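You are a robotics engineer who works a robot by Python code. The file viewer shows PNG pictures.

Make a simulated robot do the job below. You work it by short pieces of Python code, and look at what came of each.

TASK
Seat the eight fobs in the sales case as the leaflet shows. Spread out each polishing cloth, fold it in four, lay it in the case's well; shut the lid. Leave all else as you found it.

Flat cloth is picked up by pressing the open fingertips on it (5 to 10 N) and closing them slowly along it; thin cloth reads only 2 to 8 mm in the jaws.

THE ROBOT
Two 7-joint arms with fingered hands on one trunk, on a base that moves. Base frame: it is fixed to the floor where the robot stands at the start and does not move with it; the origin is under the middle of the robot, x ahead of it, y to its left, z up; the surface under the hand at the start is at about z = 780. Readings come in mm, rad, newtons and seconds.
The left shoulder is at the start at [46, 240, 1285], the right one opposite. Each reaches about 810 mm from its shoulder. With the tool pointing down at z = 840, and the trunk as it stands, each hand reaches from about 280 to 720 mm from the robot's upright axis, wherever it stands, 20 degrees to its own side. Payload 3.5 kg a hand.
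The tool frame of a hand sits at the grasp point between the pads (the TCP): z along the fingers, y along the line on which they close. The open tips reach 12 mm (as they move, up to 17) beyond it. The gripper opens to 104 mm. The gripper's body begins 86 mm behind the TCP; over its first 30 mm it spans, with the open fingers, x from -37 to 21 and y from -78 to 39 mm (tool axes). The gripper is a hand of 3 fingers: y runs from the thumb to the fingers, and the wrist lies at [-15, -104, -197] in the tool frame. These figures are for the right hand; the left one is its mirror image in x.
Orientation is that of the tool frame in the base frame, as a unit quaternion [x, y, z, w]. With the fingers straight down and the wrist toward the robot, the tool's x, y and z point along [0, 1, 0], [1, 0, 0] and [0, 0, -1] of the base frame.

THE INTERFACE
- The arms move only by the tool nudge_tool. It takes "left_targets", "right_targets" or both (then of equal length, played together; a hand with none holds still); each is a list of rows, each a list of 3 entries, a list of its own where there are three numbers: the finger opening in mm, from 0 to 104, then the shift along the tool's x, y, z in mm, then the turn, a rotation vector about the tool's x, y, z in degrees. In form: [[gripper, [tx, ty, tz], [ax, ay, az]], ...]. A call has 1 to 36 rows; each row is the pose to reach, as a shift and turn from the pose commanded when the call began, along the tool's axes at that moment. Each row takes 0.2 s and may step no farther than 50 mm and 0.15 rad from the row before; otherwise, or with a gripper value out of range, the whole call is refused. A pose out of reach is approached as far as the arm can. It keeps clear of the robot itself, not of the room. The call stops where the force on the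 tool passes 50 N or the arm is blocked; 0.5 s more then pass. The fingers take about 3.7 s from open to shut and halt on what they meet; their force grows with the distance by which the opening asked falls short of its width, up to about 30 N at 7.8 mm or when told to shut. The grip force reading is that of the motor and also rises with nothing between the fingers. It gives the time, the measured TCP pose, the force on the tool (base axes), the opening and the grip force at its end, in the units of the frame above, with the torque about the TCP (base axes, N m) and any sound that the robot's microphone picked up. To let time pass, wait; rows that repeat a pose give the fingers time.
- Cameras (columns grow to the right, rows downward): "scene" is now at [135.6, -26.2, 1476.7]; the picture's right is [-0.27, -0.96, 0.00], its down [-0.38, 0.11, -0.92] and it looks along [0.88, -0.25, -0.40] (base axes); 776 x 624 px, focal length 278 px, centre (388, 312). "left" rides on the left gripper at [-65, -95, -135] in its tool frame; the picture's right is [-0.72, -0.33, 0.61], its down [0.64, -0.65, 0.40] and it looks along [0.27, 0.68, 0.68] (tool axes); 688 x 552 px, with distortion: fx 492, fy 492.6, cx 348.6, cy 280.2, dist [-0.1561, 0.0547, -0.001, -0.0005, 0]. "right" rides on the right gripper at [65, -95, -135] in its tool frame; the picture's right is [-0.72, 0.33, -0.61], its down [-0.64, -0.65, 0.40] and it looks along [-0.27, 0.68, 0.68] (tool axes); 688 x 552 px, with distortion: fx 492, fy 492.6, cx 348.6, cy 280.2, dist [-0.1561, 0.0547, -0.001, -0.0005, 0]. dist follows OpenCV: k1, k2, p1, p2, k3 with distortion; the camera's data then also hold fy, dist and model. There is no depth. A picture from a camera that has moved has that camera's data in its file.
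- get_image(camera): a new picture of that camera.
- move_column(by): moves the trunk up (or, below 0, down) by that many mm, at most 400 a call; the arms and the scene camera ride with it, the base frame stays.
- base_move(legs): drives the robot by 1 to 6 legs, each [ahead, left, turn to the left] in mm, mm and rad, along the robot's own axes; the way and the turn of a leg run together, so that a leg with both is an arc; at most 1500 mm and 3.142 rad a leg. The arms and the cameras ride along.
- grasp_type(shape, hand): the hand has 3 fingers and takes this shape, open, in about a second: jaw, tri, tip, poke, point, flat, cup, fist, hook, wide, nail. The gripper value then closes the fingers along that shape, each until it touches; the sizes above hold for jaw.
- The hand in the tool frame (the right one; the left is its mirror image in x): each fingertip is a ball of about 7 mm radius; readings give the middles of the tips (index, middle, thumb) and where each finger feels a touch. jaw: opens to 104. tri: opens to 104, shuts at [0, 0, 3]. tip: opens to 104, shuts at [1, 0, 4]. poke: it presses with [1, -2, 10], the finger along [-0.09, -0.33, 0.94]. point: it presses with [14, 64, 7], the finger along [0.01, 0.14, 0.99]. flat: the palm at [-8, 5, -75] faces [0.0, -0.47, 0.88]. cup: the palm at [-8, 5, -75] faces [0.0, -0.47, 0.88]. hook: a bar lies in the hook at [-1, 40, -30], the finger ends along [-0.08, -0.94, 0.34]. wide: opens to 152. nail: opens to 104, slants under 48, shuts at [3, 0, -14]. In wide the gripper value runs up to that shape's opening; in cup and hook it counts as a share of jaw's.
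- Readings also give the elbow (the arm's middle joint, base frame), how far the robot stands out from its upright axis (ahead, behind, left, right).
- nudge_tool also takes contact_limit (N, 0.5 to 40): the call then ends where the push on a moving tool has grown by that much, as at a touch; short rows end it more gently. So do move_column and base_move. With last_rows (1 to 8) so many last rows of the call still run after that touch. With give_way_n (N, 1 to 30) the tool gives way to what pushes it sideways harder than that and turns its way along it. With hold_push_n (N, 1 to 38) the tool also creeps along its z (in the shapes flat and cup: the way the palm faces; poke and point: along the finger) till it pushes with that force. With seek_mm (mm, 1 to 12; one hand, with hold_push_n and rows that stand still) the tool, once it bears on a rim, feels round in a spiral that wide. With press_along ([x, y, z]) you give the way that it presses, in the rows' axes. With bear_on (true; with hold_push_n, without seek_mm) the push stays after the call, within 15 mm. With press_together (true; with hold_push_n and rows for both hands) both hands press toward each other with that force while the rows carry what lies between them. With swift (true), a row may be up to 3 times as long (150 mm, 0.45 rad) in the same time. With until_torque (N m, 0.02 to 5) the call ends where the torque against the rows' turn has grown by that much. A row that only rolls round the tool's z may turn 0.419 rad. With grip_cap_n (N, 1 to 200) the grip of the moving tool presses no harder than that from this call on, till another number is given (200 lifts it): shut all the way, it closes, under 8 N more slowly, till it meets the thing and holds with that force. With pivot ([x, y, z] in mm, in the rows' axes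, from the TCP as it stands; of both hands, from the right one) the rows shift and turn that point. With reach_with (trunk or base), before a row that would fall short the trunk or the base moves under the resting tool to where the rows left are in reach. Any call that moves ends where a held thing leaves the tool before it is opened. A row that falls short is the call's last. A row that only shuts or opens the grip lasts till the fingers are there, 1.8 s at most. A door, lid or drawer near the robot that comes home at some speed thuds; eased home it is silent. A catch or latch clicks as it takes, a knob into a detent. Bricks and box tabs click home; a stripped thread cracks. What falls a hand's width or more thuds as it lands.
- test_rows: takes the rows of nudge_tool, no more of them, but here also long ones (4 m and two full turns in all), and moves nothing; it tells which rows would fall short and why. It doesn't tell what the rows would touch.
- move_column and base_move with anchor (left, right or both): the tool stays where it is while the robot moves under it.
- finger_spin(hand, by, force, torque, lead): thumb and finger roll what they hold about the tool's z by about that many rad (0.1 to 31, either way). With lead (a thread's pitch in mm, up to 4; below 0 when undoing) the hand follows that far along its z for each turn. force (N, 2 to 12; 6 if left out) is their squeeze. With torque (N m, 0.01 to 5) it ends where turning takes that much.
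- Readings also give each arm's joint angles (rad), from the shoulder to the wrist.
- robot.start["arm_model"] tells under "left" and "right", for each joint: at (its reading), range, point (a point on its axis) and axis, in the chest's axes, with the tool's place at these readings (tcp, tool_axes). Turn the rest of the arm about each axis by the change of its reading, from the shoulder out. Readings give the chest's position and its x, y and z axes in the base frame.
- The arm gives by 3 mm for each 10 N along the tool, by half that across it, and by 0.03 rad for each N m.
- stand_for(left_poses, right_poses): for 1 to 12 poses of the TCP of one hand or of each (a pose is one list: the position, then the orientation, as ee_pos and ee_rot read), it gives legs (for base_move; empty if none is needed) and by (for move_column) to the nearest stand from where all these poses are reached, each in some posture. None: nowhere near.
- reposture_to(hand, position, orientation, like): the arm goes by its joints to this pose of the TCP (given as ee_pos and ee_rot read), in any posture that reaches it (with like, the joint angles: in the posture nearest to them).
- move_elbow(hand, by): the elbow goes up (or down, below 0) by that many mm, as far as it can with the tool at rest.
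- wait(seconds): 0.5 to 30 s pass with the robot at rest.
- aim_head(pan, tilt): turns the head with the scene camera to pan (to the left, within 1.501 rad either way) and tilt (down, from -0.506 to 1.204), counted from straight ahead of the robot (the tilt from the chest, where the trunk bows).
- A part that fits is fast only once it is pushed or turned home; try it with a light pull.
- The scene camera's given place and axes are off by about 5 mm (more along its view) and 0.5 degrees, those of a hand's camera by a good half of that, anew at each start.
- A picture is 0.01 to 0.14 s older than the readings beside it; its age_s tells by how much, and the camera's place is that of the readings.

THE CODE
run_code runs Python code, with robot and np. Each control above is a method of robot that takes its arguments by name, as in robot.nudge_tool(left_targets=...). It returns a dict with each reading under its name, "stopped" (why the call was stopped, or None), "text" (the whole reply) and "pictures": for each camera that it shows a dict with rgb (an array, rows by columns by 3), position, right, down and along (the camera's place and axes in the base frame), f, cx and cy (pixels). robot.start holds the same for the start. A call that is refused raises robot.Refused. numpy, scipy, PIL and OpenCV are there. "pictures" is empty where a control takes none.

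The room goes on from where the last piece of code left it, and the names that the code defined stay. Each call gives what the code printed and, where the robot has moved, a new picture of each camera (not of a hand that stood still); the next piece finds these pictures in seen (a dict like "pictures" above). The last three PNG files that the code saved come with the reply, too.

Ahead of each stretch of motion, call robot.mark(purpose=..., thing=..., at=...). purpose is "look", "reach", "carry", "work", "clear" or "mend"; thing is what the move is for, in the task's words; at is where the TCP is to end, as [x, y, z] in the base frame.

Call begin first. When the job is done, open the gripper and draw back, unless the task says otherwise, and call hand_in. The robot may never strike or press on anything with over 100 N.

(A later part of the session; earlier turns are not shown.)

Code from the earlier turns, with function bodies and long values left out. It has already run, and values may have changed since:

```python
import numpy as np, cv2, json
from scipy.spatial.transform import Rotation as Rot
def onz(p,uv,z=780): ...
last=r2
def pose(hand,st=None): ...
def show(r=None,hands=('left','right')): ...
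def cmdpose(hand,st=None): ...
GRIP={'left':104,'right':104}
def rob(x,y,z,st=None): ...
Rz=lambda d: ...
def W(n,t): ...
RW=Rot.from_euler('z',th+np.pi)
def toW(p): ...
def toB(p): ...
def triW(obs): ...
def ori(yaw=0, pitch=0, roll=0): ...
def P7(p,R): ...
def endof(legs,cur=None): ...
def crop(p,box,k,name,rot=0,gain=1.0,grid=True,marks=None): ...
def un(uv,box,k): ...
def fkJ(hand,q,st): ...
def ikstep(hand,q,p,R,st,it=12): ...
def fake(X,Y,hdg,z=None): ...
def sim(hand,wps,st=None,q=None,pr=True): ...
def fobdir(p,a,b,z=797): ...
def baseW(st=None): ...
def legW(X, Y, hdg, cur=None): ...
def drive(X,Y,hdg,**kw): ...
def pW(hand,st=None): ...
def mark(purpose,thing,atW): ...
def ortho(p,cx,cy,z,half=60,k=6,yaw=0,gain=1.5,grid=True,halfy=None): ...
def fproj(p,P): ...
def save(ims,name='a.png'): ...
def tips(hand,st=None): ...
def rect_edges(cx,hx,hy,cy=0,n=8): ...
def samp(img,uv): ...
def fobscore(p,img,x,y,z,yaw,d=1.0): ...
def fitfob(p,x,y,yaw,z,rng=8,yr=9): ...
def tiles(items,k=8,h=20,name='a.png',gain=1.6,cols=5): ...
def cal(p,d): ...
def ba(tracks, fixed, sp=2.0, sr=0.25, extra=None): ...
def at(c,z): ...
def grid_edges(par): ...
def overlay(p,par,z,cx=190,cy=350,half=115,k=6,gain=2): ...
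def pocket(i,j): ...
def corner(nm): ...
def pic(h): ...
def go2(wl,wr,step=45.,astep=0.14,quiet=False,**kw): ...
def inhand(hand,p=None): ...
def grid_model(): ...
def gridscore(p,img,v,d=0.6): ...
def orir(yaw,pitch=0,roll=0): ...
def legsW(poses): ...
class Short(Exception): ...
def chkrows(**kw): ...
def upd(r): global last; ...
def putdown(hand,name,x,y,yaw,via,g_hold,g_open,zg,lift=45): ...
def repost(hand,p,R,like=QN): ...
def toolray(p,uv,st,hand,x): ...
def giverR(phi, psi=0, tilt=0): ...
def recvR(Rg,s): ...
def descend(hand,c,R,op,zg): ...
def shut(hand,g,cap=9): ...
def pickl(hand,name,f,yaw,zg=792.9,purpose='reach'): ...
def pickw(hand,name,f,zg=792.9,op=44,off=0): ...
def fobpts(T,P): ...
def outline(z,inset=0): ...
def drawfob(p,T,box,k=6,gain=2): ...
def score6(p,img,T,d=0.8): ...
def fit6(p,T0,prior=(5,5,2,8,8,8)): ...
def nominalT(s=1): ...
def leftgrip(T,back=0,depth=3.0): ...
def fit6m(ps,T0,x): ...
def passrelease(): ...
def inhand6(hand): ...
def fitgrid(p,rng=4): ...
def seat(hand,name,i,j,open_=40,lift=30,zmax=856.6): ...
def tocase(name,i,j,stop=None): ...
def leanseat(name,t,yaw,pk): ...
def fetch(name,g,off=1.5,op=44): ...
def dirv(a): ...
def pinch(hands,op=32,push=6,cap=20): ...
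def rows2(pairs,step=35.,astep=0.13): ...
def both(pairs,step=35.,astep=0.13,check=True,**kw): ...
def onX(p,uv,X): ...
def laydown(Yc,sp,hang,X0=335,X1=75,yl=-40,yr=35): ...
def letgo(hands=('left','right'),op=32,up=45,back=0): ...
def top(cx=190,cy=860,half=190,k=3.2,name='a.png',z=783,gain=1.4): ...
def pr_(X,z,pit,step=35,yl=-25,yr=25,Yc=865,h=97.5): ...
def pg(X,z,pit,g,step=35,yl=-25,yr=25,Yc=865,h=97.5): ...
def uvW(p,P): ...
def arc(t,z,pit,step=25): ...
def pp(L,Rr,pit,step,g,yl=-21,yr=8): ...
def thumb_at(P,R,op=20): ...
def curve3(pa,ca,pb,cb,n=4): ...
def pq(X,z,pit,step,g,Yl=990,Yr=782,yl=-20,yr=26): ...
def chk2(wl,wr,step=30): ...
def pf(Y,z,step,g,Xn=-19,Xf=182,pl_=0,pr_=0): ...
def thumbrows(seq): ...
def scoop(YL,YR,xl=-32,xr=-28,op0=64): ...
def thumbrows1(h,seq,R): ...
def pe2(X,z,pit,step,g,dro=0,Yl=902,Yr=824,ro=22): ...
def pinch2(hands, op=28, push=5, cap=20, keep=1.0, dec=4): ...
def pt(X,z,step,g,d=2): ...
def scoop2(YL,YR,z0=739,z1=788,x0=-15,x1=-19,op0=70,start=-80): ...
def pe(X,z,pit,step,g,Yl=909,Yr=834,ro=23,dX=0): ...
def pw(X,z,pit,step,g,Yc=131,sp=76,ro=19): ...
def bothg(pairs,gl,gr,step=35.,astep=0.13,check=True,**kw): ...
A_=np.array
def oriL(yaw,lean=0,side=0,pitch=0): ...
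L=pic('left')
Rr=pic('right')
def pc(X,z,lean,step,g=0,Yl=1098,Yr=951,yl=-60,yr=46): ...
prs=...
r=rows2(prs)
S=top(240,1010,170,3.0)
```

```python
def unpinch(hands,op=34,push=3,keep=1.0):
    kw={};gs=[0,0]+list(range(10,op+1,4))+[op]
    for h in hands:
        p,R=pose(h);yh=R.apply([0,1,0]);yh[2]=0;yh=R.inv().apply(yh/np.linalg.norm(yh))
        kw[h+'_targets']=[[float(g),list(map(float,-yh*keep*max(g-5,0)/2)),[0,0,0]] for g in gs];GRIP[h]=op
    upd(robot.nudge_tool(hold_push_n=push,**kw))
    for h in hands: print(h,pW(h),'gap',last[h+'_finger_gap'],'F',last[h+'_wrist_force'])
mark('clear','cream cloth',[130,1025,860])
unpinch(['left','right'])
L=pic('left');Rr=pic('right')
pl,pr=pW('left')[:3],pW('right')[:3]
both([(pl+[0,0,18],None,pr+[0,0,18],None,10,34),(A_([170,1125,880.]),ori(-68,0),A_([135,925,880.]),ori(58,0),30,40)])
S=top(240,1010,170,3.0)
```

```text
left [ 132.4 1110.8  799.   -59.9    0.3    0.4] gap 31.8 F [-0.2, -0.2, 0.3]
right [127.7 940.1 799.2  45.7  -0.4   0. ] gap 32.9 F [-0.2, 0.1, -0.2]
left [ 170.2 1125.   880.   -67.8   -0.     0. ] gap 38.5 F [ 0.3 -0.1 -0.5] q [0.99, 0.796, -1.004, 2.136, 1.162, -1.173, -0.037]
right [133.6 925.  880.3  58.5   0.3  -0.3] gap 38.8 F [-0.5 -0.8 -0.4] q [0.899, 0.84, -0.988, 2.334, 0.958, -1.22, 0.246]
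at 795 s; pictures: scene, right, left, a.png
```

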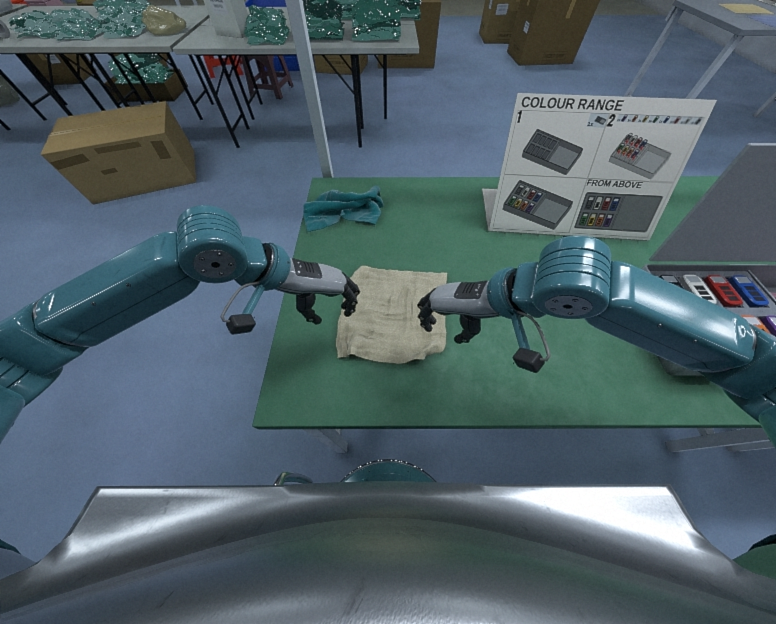

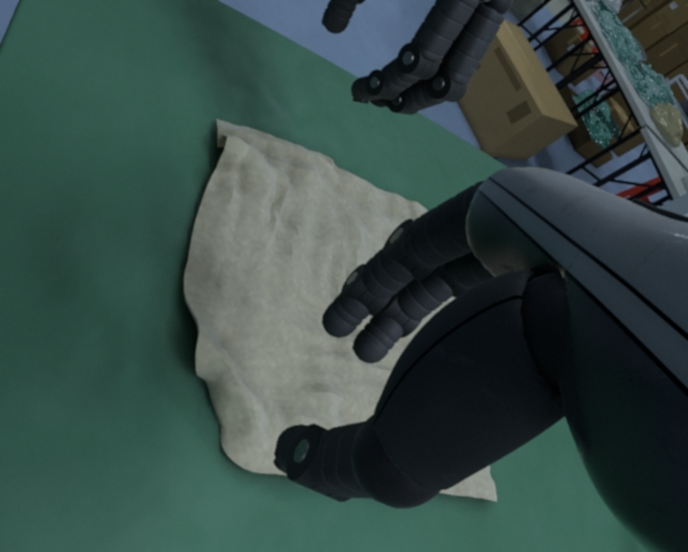

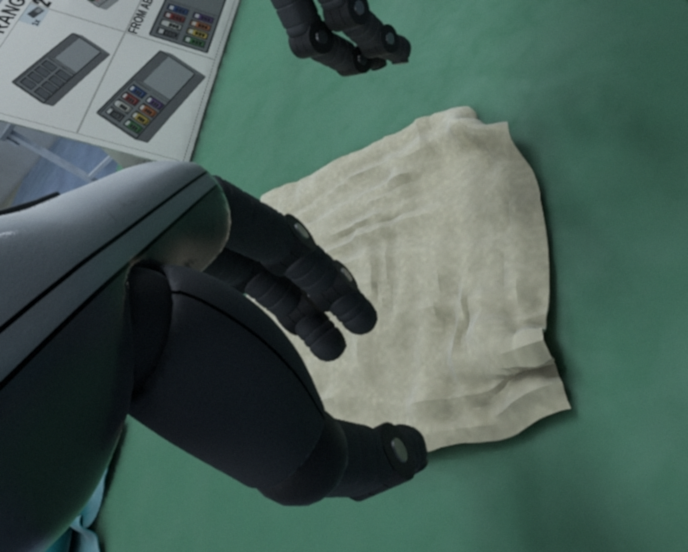

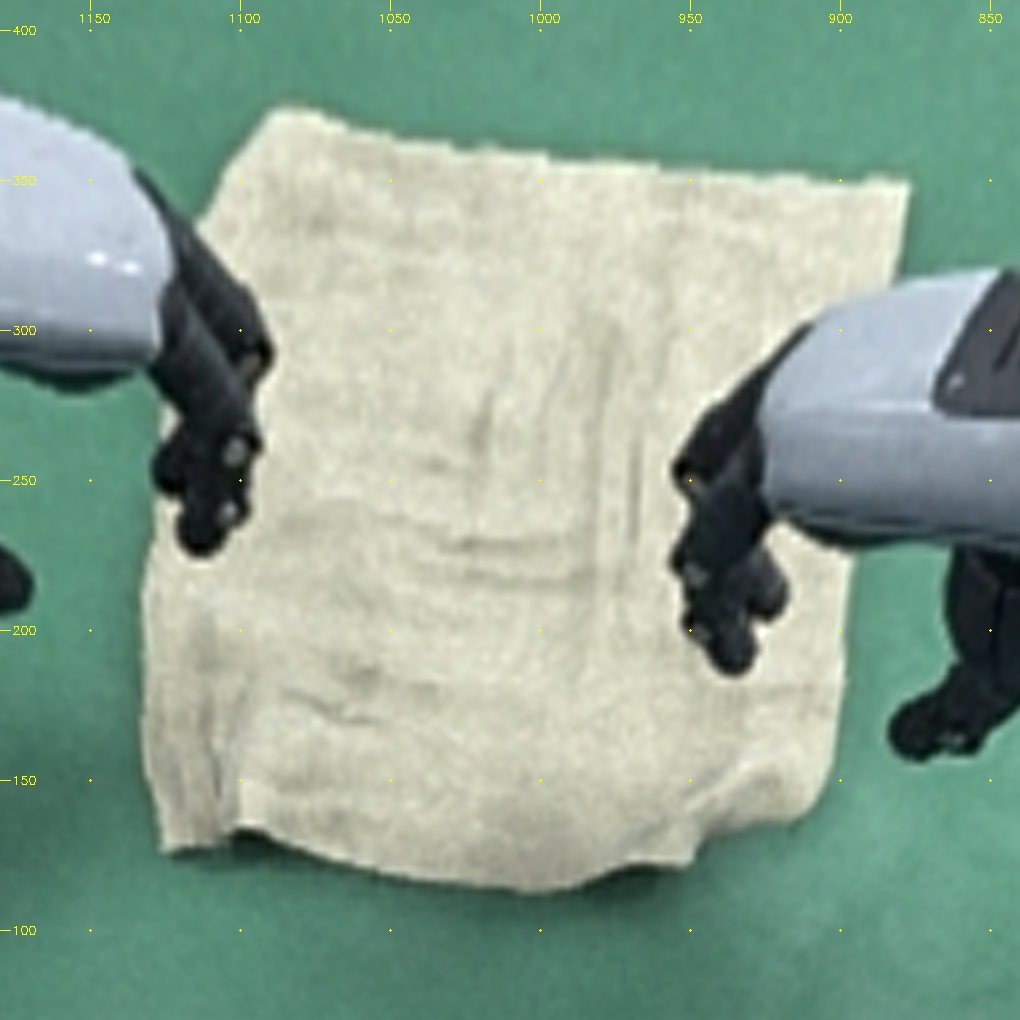

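```python
mark('reach','midline of the cream cloth',[335,1000,795])
prs=[(A_([300,1040,870.]),ori(-84,0),A_([137,985,860.]),ori(76,0),30,40),(A_([335,1000,822.]),ori(-89,0),A_([138,1018,822.]),ori(82,0),22,40),(A_([335,1000,797.]),ori(-89,0),A_([138,1018,797.]),ori(82,0),9,40)]
r=rows2(prs);print(len(r['left']),chkrows(left_targets=r['left'],right_targets=r['right']))
both(prs)
pinch(['left','right'],op=40,push=7)
L=pic('left');Rr=pic('right')
S=top(240,1010,170,3.0)
```

```text
13 ['every row is in reach']
left [334.6 999.7 796.  -89.1  -0.   -0.1] gap 38.5 F [ 0.8 -0.4 -0.6] q [1.264, -0.038, -1.035, 0.602, 1.456, -1.152, -1.161]
right [ 139.4 1017.8  797.    81.6   -0.1    0.2] gap 38.8 F [-0.7 -0.4  0.9] q [0.916, 0.515, -1.187, 1.927, 1.038, -1.093, -0.236]
t 800.1 stopped stopped in row 5 (right hand): the held thing left the tool; the commanded pose is now the measured one | base [1615.6, -598.7, -2.861] chest [1561.6, -613.5, 1167.2]
left [1047.1, -734.0, 791.5] [-0.15, 0.989, 0.003, 0.0] F [-0.4, 0.3, 2.4] gap 20.6 gf 6.2 q [1.26, -0.051, -1.028, 0.572, 1.457, -1.143, -1.185] el [1334.0, -888.0, 1041.0]
right [1240.1, -698.0, 793.7] [0.998, 0.069, 0.002, 0.001] F [0.5, 1.4, 4.3] gap 31.1 gf 0.1 q [0.909, 0.515, -1.189, 1.922, 1.035, -1.082, -0.243] el [1254.0, -321.0, 969.0]
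  >> left_mean force: [-0.46, 0.29, 4.18]
  >> right_mean force: [0.16, 0.38, 4.09]
  >> left joints allow a turn about the tool's z of: [0.0, -2.443]
  >> right joints allow a turn about the tool's z of: [1.92, -3.142]
  >> stopped in row 5 (right hand): the held thing left the tool; the commanded pose is now the measured one
Traceback (most recent call last):
  File "code199", line 5, in <module>
    pinch(['left','right'],op=40,push=7)
    ~~~~~^^^^^^^^^^^^^^^^^^^^^^^^^^^^^^^
  File "code88", line 7, in pinch
    upd(robot.nudge_tool(hold_push_n=push,grip_cap_n=cap,**kw))
    ~~~^^^^^^^^^^^^^^^^^^^^^^^^^^^^^^^^^^^^^^^^^^^^^^^^^^^^^^^^
  File "code47", line 6, in upd
    show(r);raise Short('fell short')
            ^^^^^^^^^^^^^^^^^^^^^^^^^
Short: fell short
at 800 s; pictures: scene, right, left
```

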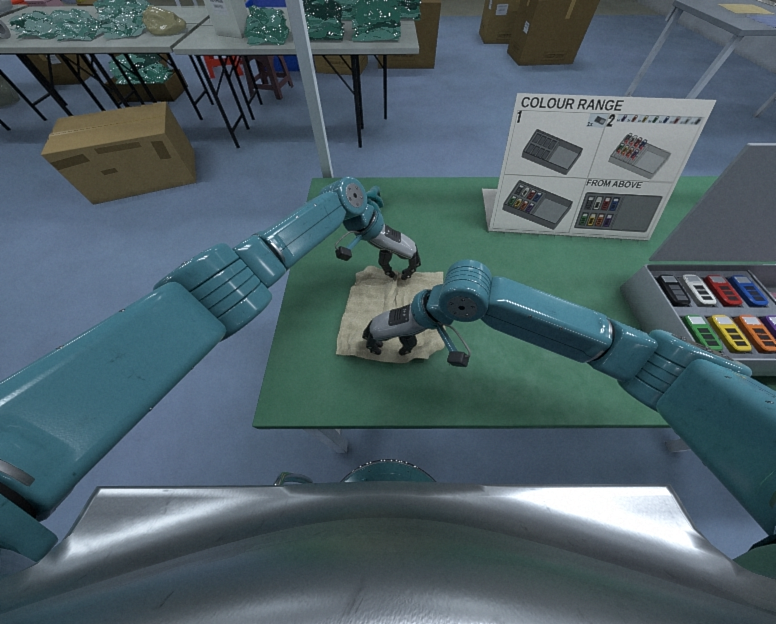

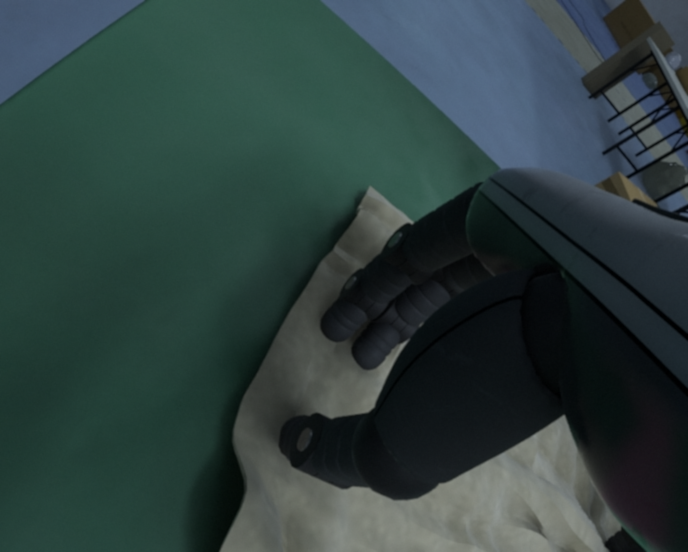

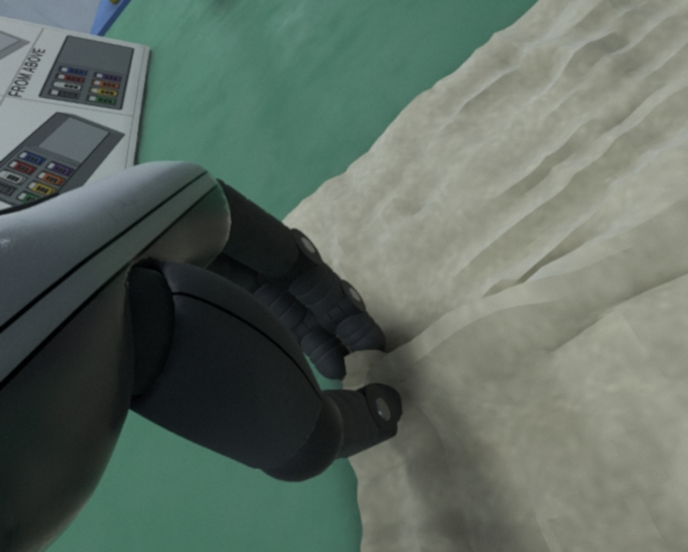

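```python
def pinch_from(ops,push=7,cap=20):
    kw={};n=int(max(ops.values())/4)
    for h,op in ops.items():
        gs=[op]*2+list(np.linspace(op,0,n+1)[1:])+[0]
        kw[h+'_targets']=[[float(g),[0,0,0],[0,0,0]] for g in gs];GRIP[h]=0
    upd(robot.nudge_tool(hold_push_n=push,grip_cap_n=cap,**kw))
    for h in ops: print(h,pW(h),'gap',last[h+'_finger_gap'],'gf',last[h+'_grasp_force'],'F',last[h+'_wrist_force'])
mark('work','cream cloth (first fold)',[335,1000,793])
pinch_from({'left':19,'right':31})
S=top(240,1010,170,3.0)
```

```text
t 801.4 stopped stopped in row 1 (right hand): the held thing left the tool; the commanded pose is now the measured one | base [1615.6, -598.7, -2.861] chest [1561.6, -613.5, 1167.2]
left [1046.6, -733.4, 792.4] [-0.15, 0.989, 0.004, -0.002] F [-1.3, -0.2, 1.4] gap 15.4 gf 1.5 q [1.258, -0.051, -1.023, 0.576, 1.456, -1.143, -1.185] el [1334.0, -888.0, 1040.0]
right [1239.9, -698.8, 793.7] [0.998, 0.069, 0.001, 0.002] F [-0.3, 2.1, 6.9] gap 29.0 gf 0.0 q [0.909, 0.513, -1.189, 1.92, 1.033, -1.082, -0.243] el [1254.0, -322.0, 969.0]
  >> left joints allow a turn about the tool's z of: [0.0, -2.443]
  >> right joints allow a turn about the tool's z of: [1.92, -3.142]
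  >> stopped in row 1 (right hand): the held thing left the tool; the commanded pose is now the measured one
Traceback (most recent call last):
  File "code200", line 9, in <module>
    pinch_from({'left':19,'right':31})
    ~~~~~~~~~~^^^^^^^^^^^^^^^^^^^^^^^^
  File "code200", line 6, in pinch_from
    upd(robot.nudge_tool(hold_push_n=push,grip_cap_n=cap,**kw))
    ~~~^^^^^^^^^^^^^^^^^^^^^^^^^^^^^^^^^^^^^^^^^^^^^^^^^^^^^^^^
  File "code47", line 6, in upd
    show(r);raise Short('fell short')
            ^^^^^^^^^^^^^^^^^^^^^^^^^
Short: fell short
at 801 s; pictures: scene, left
```

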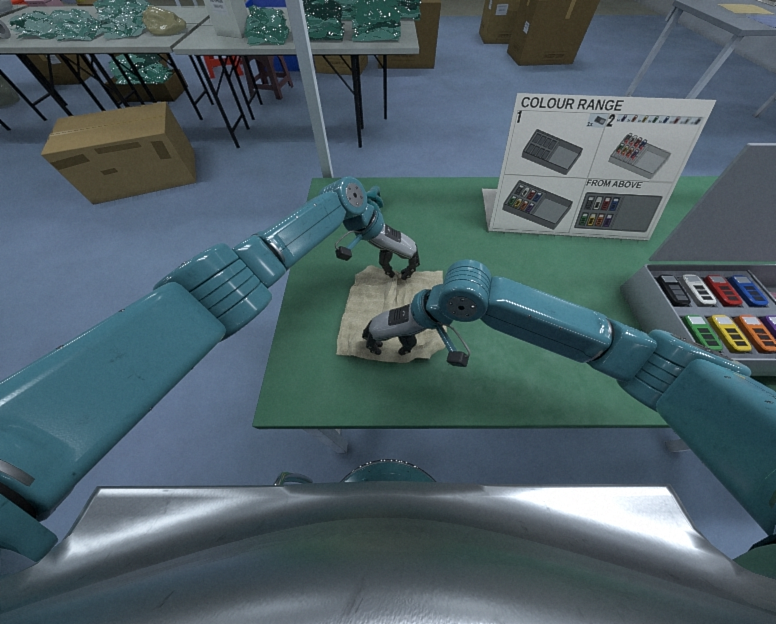

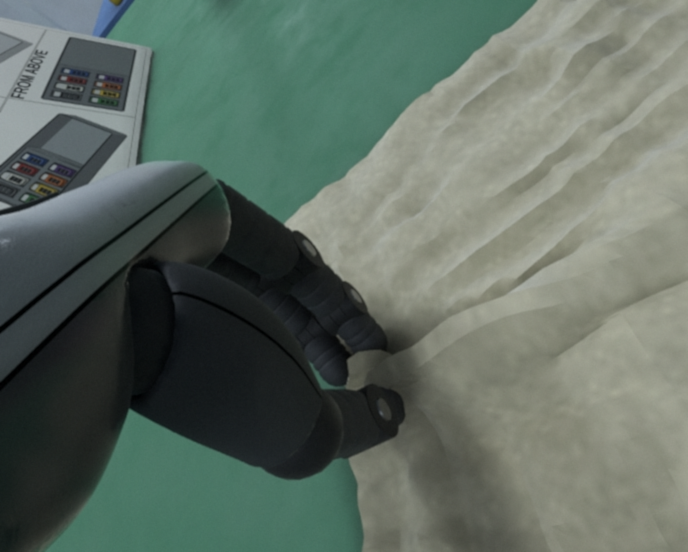

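```python
print(last['text'])
Rr=pic('right');crop(Rr,(190,260,460,552),3,'a.png',gain=1.8)
S=pic('scene');crop(S,(330,300,450,380),8,'b.png',gain=1.4)
```

```text
time: 801.4
left_ee_pos: [1046.6, -733.4, 792.4]
left_ee_rot: [-0.15, 0.989, 0.004, -0.002]
left_wrist_force: [-1.3, -0.2, 1.4]
left_wrist_torque: [0.09, -0.09, -0.07]
left_finger_gap: 15.4
left_grasp_force: 1.5
left_shape: jaw
left_fingertips: [[-4.8, 13.6, 4.8], [10.3, 14.0, 4.4], [-0.3, -11.6, 1.8]]
left_joint angles: [1.258, -0.051, -1.023, 0.576, 1.456, -1.143, -1.185]
left_elbow: [1334.0, -888.0, 1040.0]
right_ee_pos: [1239.9, -698.8, 793.7]
right_ee_rot: [0.998, 0.069, 0.001, 0.002]
right_wrist_force: [-0.3, 2.1, 6.9]
right_wrist_torque: [-0.22, 0.04, -0.05]
right_finger_gap: 29.0
right_grasp_force: 0.0
right_shape: jaw
right_fingertips: [[5.5, 24.1, 4.0], [-10.4, 23.7, 3.5], [-0.7, -23.9, 3.2]]
right_joint angles: [0.909, 0.513, -1.189, 1.92, 1.033, -1.082, -0.243]
right_elbow: [1254.0, -322.0, 969.0]
left joints allow a turn about the tool's z of: [0.0, -2.443]
right joints allow a turn about the tool's z of: [1.92, -3.142]
trunk travel left (down, up): [-261.0, 493.0]
robot x, y, heading: [1615.6, -598.7, -2.861]
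stands out: [640.0, 240.0, 300.0, 430.0]
chest position: [1561.6, -613.5, 1167.2]
chest axes: [[-0.949, -0.2717, -0.16], [0.2753, -0.9614, 0.0001], [-0.1539, -0.0439, 0.9871]]
head pan, tilt: [0.0, 1.0]
stopped in row 1 (right hand): the held thing left the tool; the commanded pose is now the measured one
at 802 s; pictures: a.png, b.png
```

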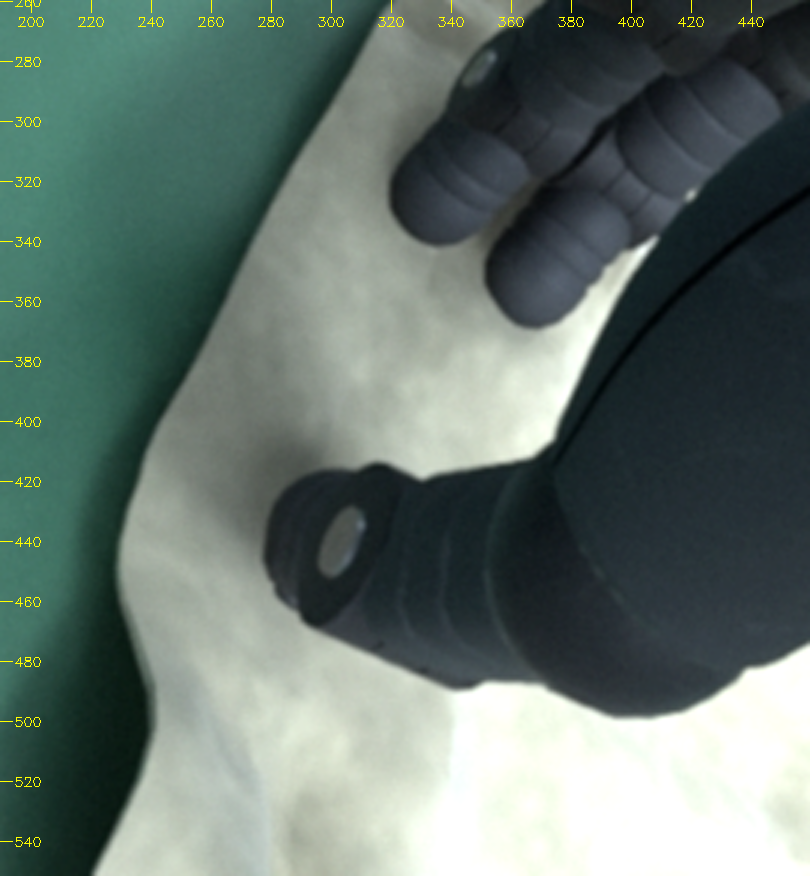

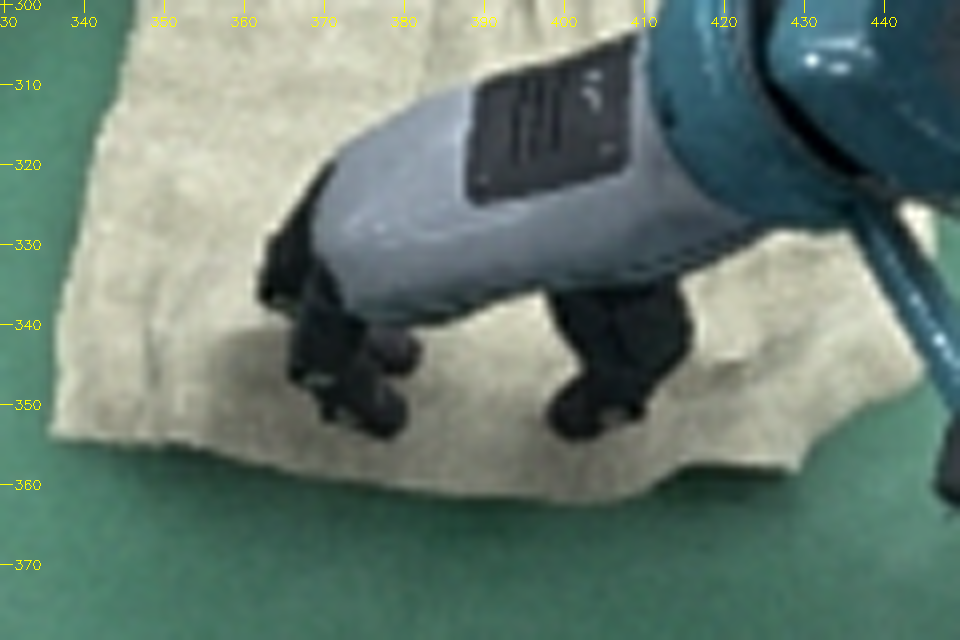

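```python
z3=[0,0,0]
r=robot.nudge_tool(left_targets=[[0.,z3,z3]]*4,right_targets=[[16.,z3,z3],[8.,z3,z3],[0.,z3,z3],[0.,z3,z3]],hold_push_n=7,grip_cap_n=20);last=r;GRIP['left']=GRIP['right']=0
show()
Rr=pic('right');crop(Rr,(190,260,460,552),3,'a.png',gain=1.8)
L=pic('left');crop(L,(260,260,520,520),3,'b.png',gain=1.4)
```

```text
t 803.9 stopped None | base [1615.6, -598.7, -2.861] chest [1562.0, -613.5, 1167.3]
left [1045.6, -733.1, 791.2] [-0.15, 0.989, 0.006, -0.002] F [-0.1, 0.8, 7.1] gap 5.9 gf 20.1 q [1.262, -0.063, -1.016, 0.545, 1.463, -1.14, -1.208] el [1333.0, -884.0, 1042.0]
right [1240.7, -698.9, 791.7] [0.998, 0.069, 0.001, 0.002] F [0.3, 0.6, 7.8] gap 10.8 gf 19.9 q [0.904, 0.513, -1.19, 1.916, 1.03, -1.077, -0.246] el [1255.0, -322.0, 968.0]
  >> left_mean force: [-0.32, 0.66, 7.43]
  >> right_mean force: [0.16, 0.68, 7.54]
  >> left joints allow a turn about the tool's z of: [0.0, -2.443]
  >> right joints allow a turn about the tool's z of: [1.92, -3.142]
at 804 s; pictures: scene, right, left, a.png, b.png
```

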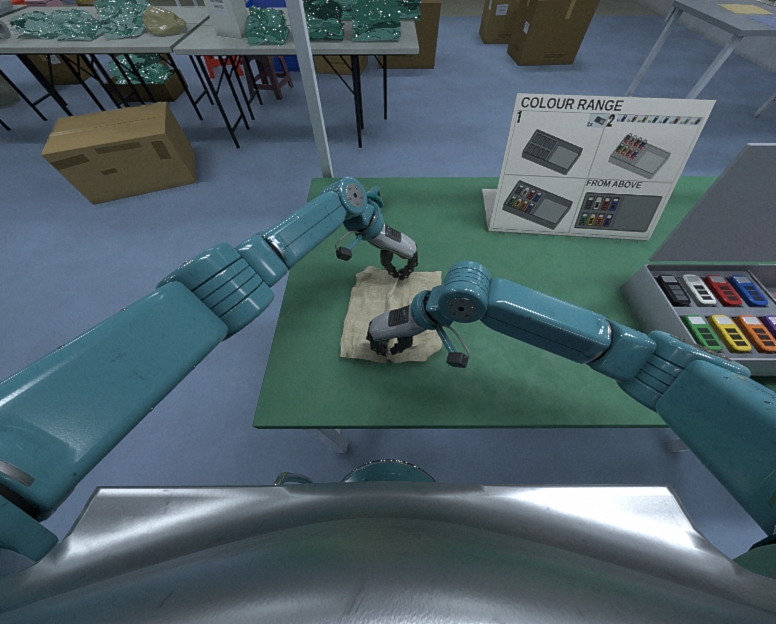

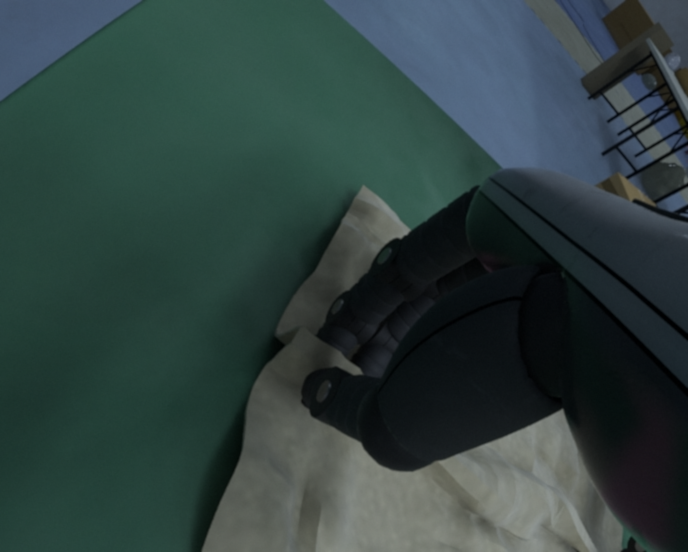

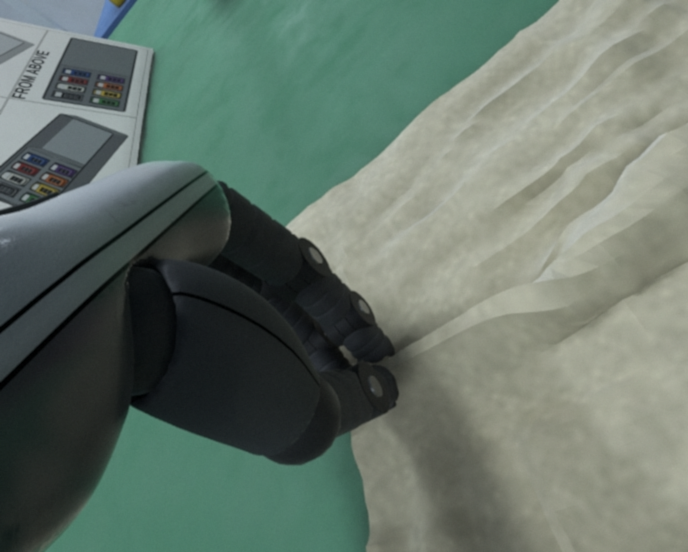

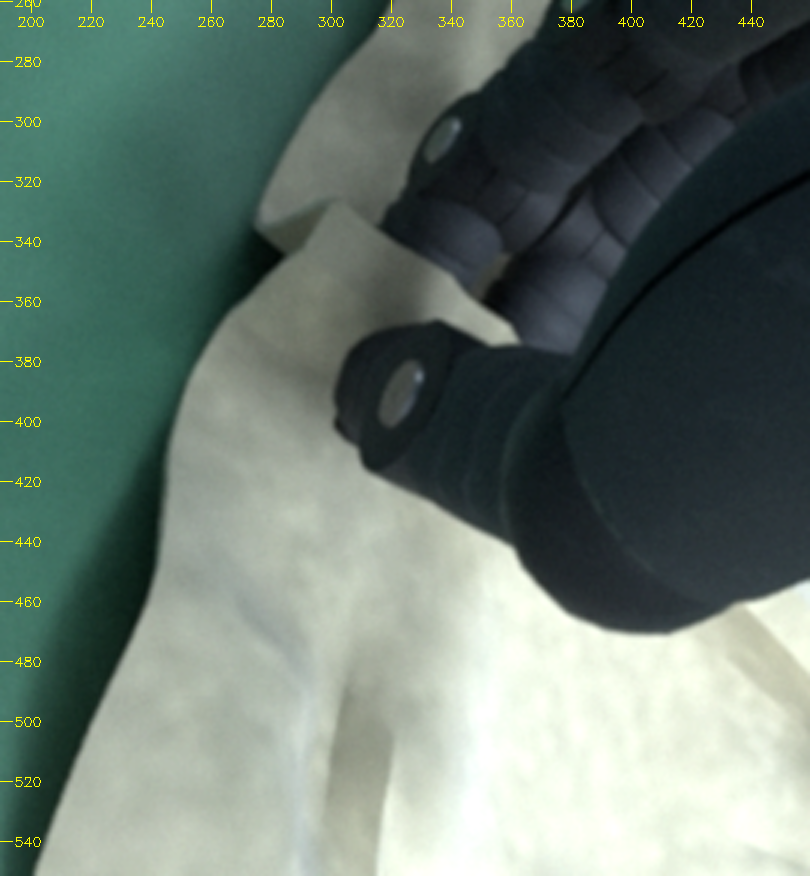

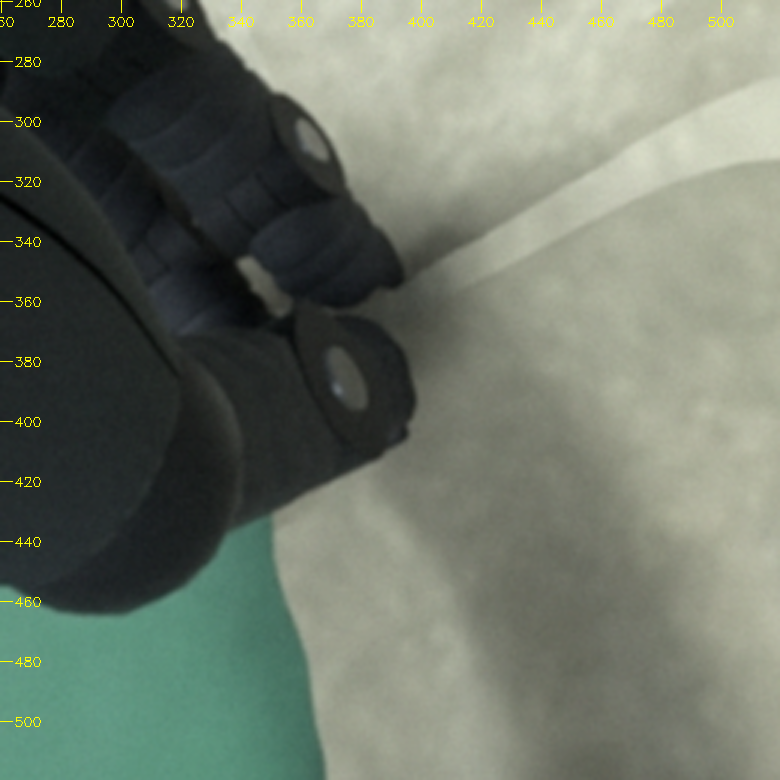

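```python
mark('work','cream cloth (first fold)',[333,1003,945])
prs=[(A_([334,1000,812.]),ori(-89,0),A_([140,1018,812.]),ori(82,0),7,0),(A_([334,1001,850.]),ori(-88,0),A_([139,1015,850.]),ori(83,0),14,0)]
both(prs)
S=top(240,1010,170,3.0)
```

```text
left [ 333.5 1001.8  846.8  -88.4   -0.1   -0.2] gap 4.9 F [ 0.8 -0.8 -0.9] q [1.319, 0.052, -1.086, 0.81, 1.487, -1.203, -0.983]
right [ 139.9 1014.9  847.2   83.1   -0.1    0.1] gap 5.2 F [-0.3 -0.1 -0.6] q [0.997, 0.525, -1.136, 2.007, 1.124, -1.192, -0.197]
at 806 s; pictures: scene, right, left, a.png
```

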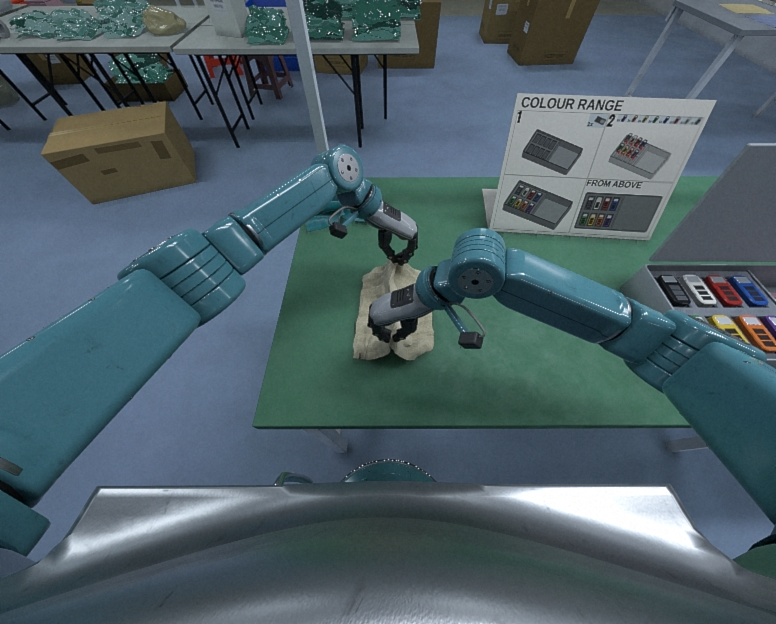

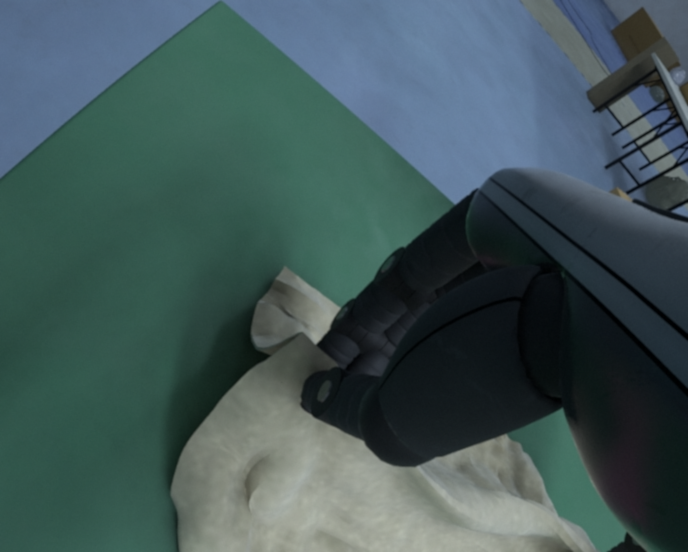

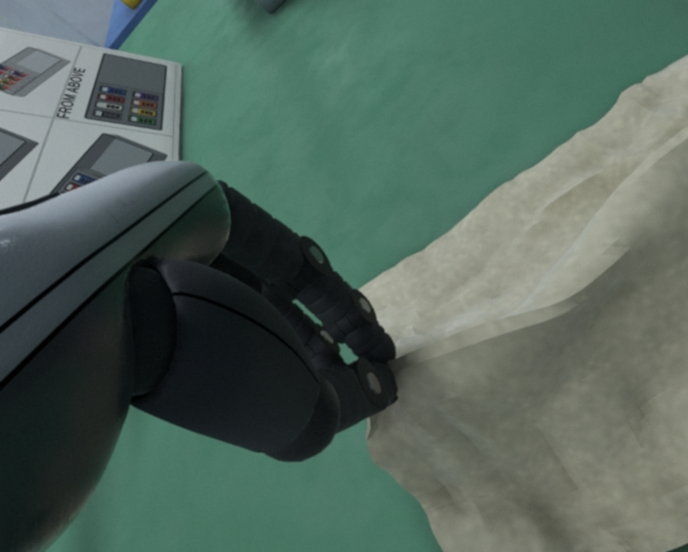

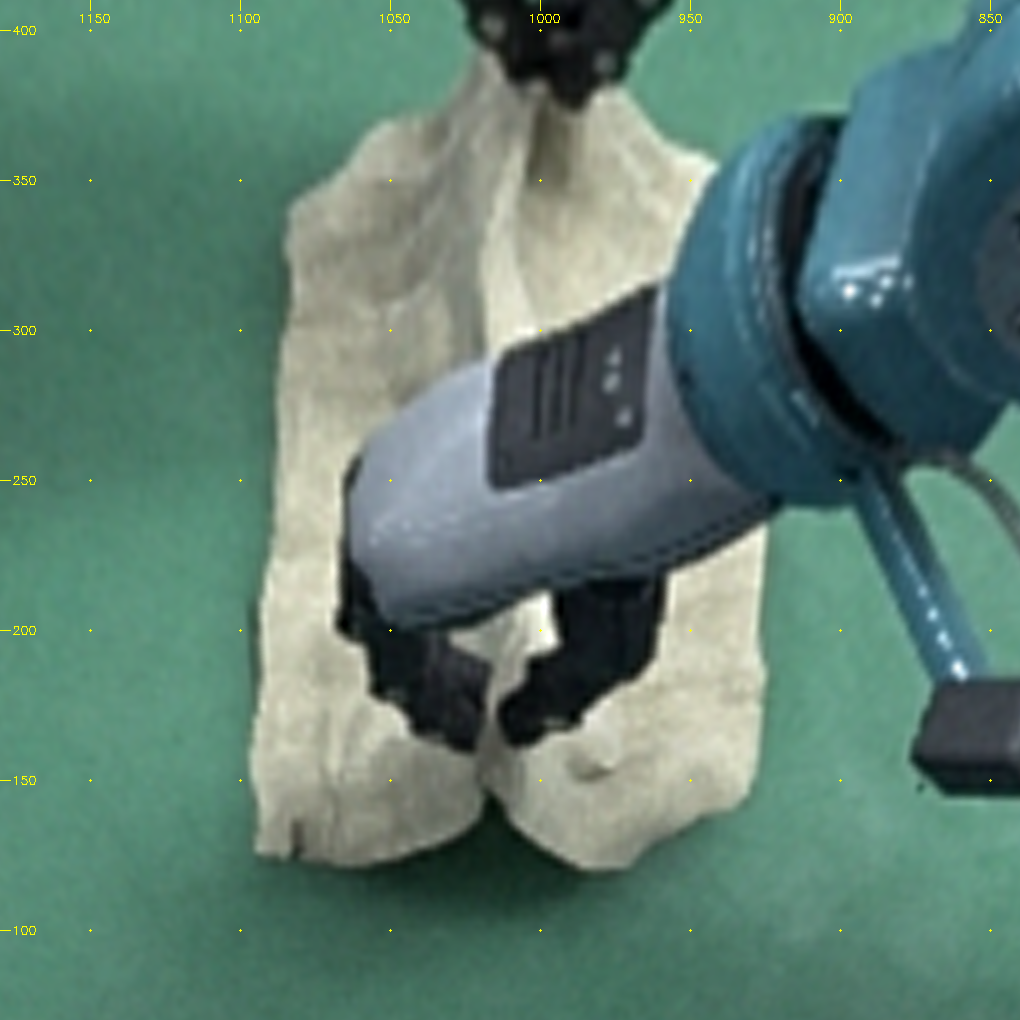

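```python
both([(A_([334,1008,942.]),ori(-86,0),A_([138,1008,942.]),ori(86,0),18,0)])
drive(-406,1028,0);print(pW('left'),pW('right'))
S=pic('scene');crop(S,(320,190,470,330),6,'a.png',gain=1.3)
```

```text
left [ 334.1 1007.6  941.7  -85.8   -0.2    0.2] gap 4.9 F [ 0.3 -0.4 -0.9] q [1.45, 0.134, -1.07, 1.007, 1.51, -1.307, -0.756]
right [ 137.5 1008.1  941.5   85.6   -0.1   -0.1] gap 5.2 F [-0.2 -0.1 -0.3] q [1.171, 0.518, -1.025, 2.096, 1.321, -1.361, -0.12]
t 809.4 stopped None | base [1762.9, -551.4, -2.858] chest [1708.1, -570.8, 1167.2]
base W [-403.8 1024.    -0.1]
[ 180.8 1010.2  941.3  -85.5   -0.2    0.2] [ -16.  1009.7  941.7   86.4   -0.1    0. ]
at 809 s; pictures: scene, right, left, a.png
```

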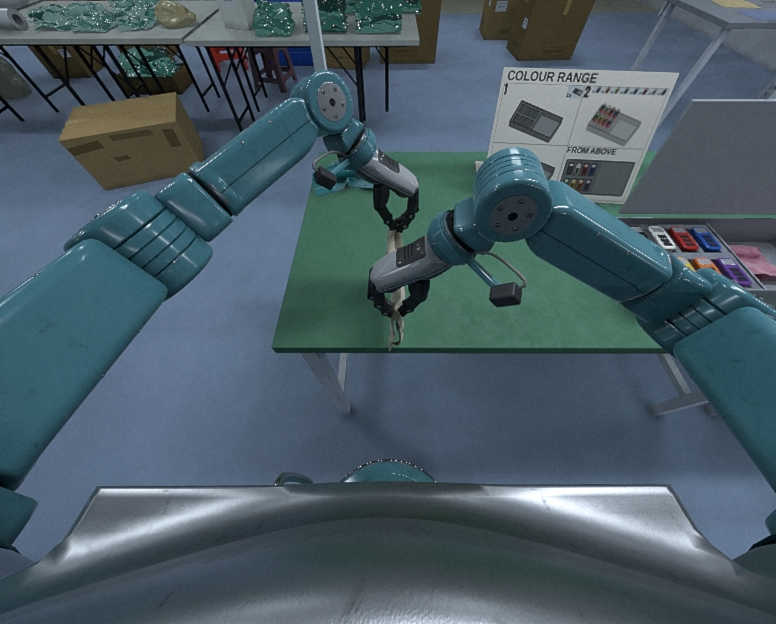

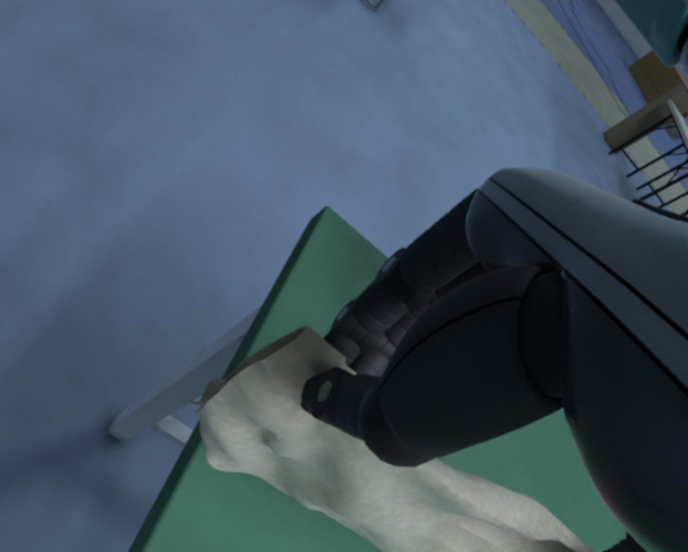

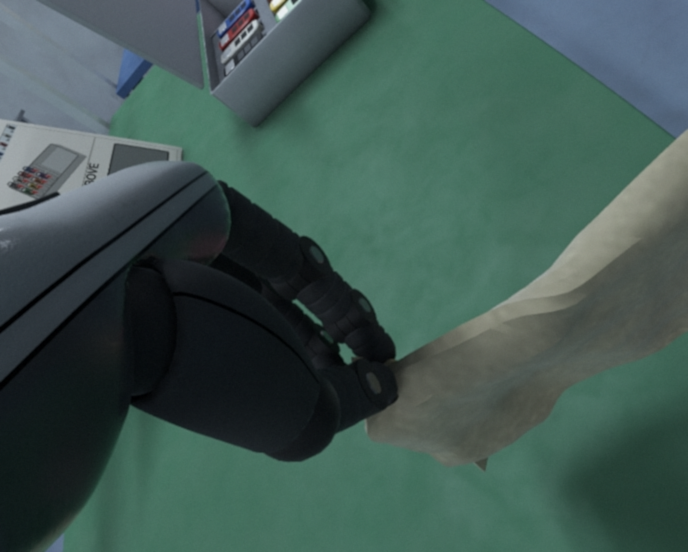

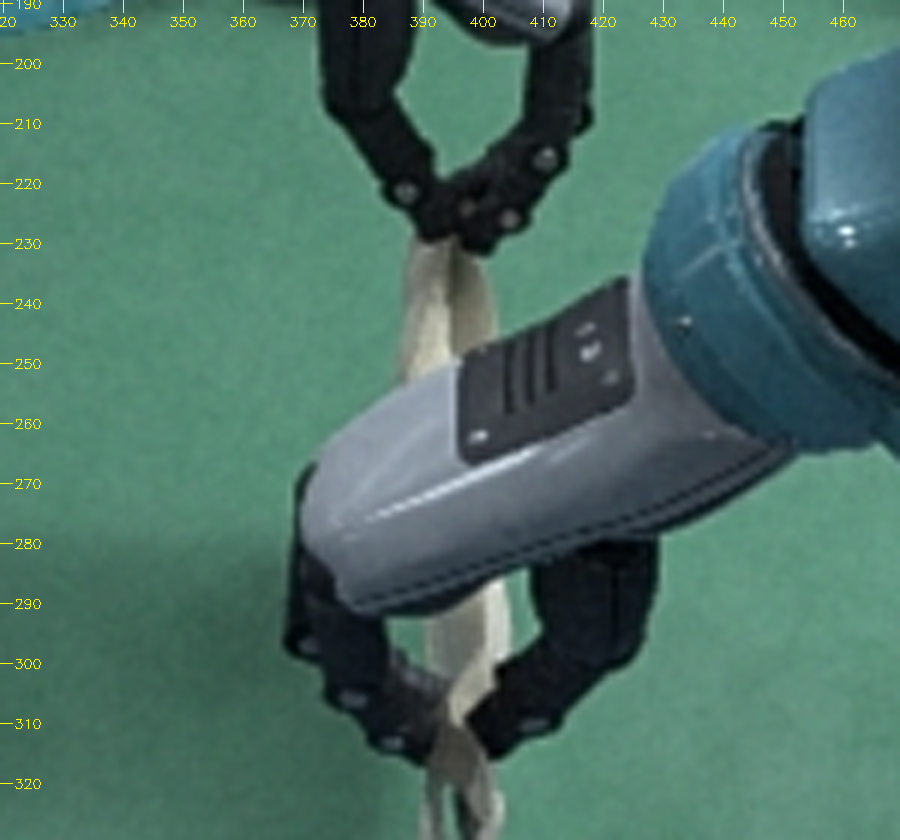

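```python
S=pic('scene');print('edge',toW(onz(S,[(300,347.5),(450,349),(600,350)],780)))
mark('work','cream cloth (first fold)',[80,940,802])
prs=[pf(1050,940,22,0,-18,178),pf(1084,934,14,0,-18,178),pf(1080,919,10,0,-18,178),pf(1058,901,14,0,-18,178),pf(1030,882,16,0,-18,178),pf(960,815,20,0,-18,178),pf(940,802,10,0,-18,178)]
both(prs)
S=top(90,1000,160,3.0)
```

```text
edge [[  -4.7 1207.3  780. ]
 [  -8.8  895.2  780. ]
 [ -11.7  584.8  780. ]]
left [177.3 940.3 801.8 -86.    0.1   0.1] gap 4.9 F [ 0.3  0.4 -0.1] q [1.361, -0.246, -1.222, 0.321, 1.648, -1.031, -1.171]
right [-18.6 939.9 802.1  85.9  -0.    0. ] gap 5.2 F [-0.4 -0.5  0.7] q [0.883, 0.756, -1.119, 2.009, 1.243, -1.058, -0.471]
at 815 s; pictures: scene, right, left, a.png
```

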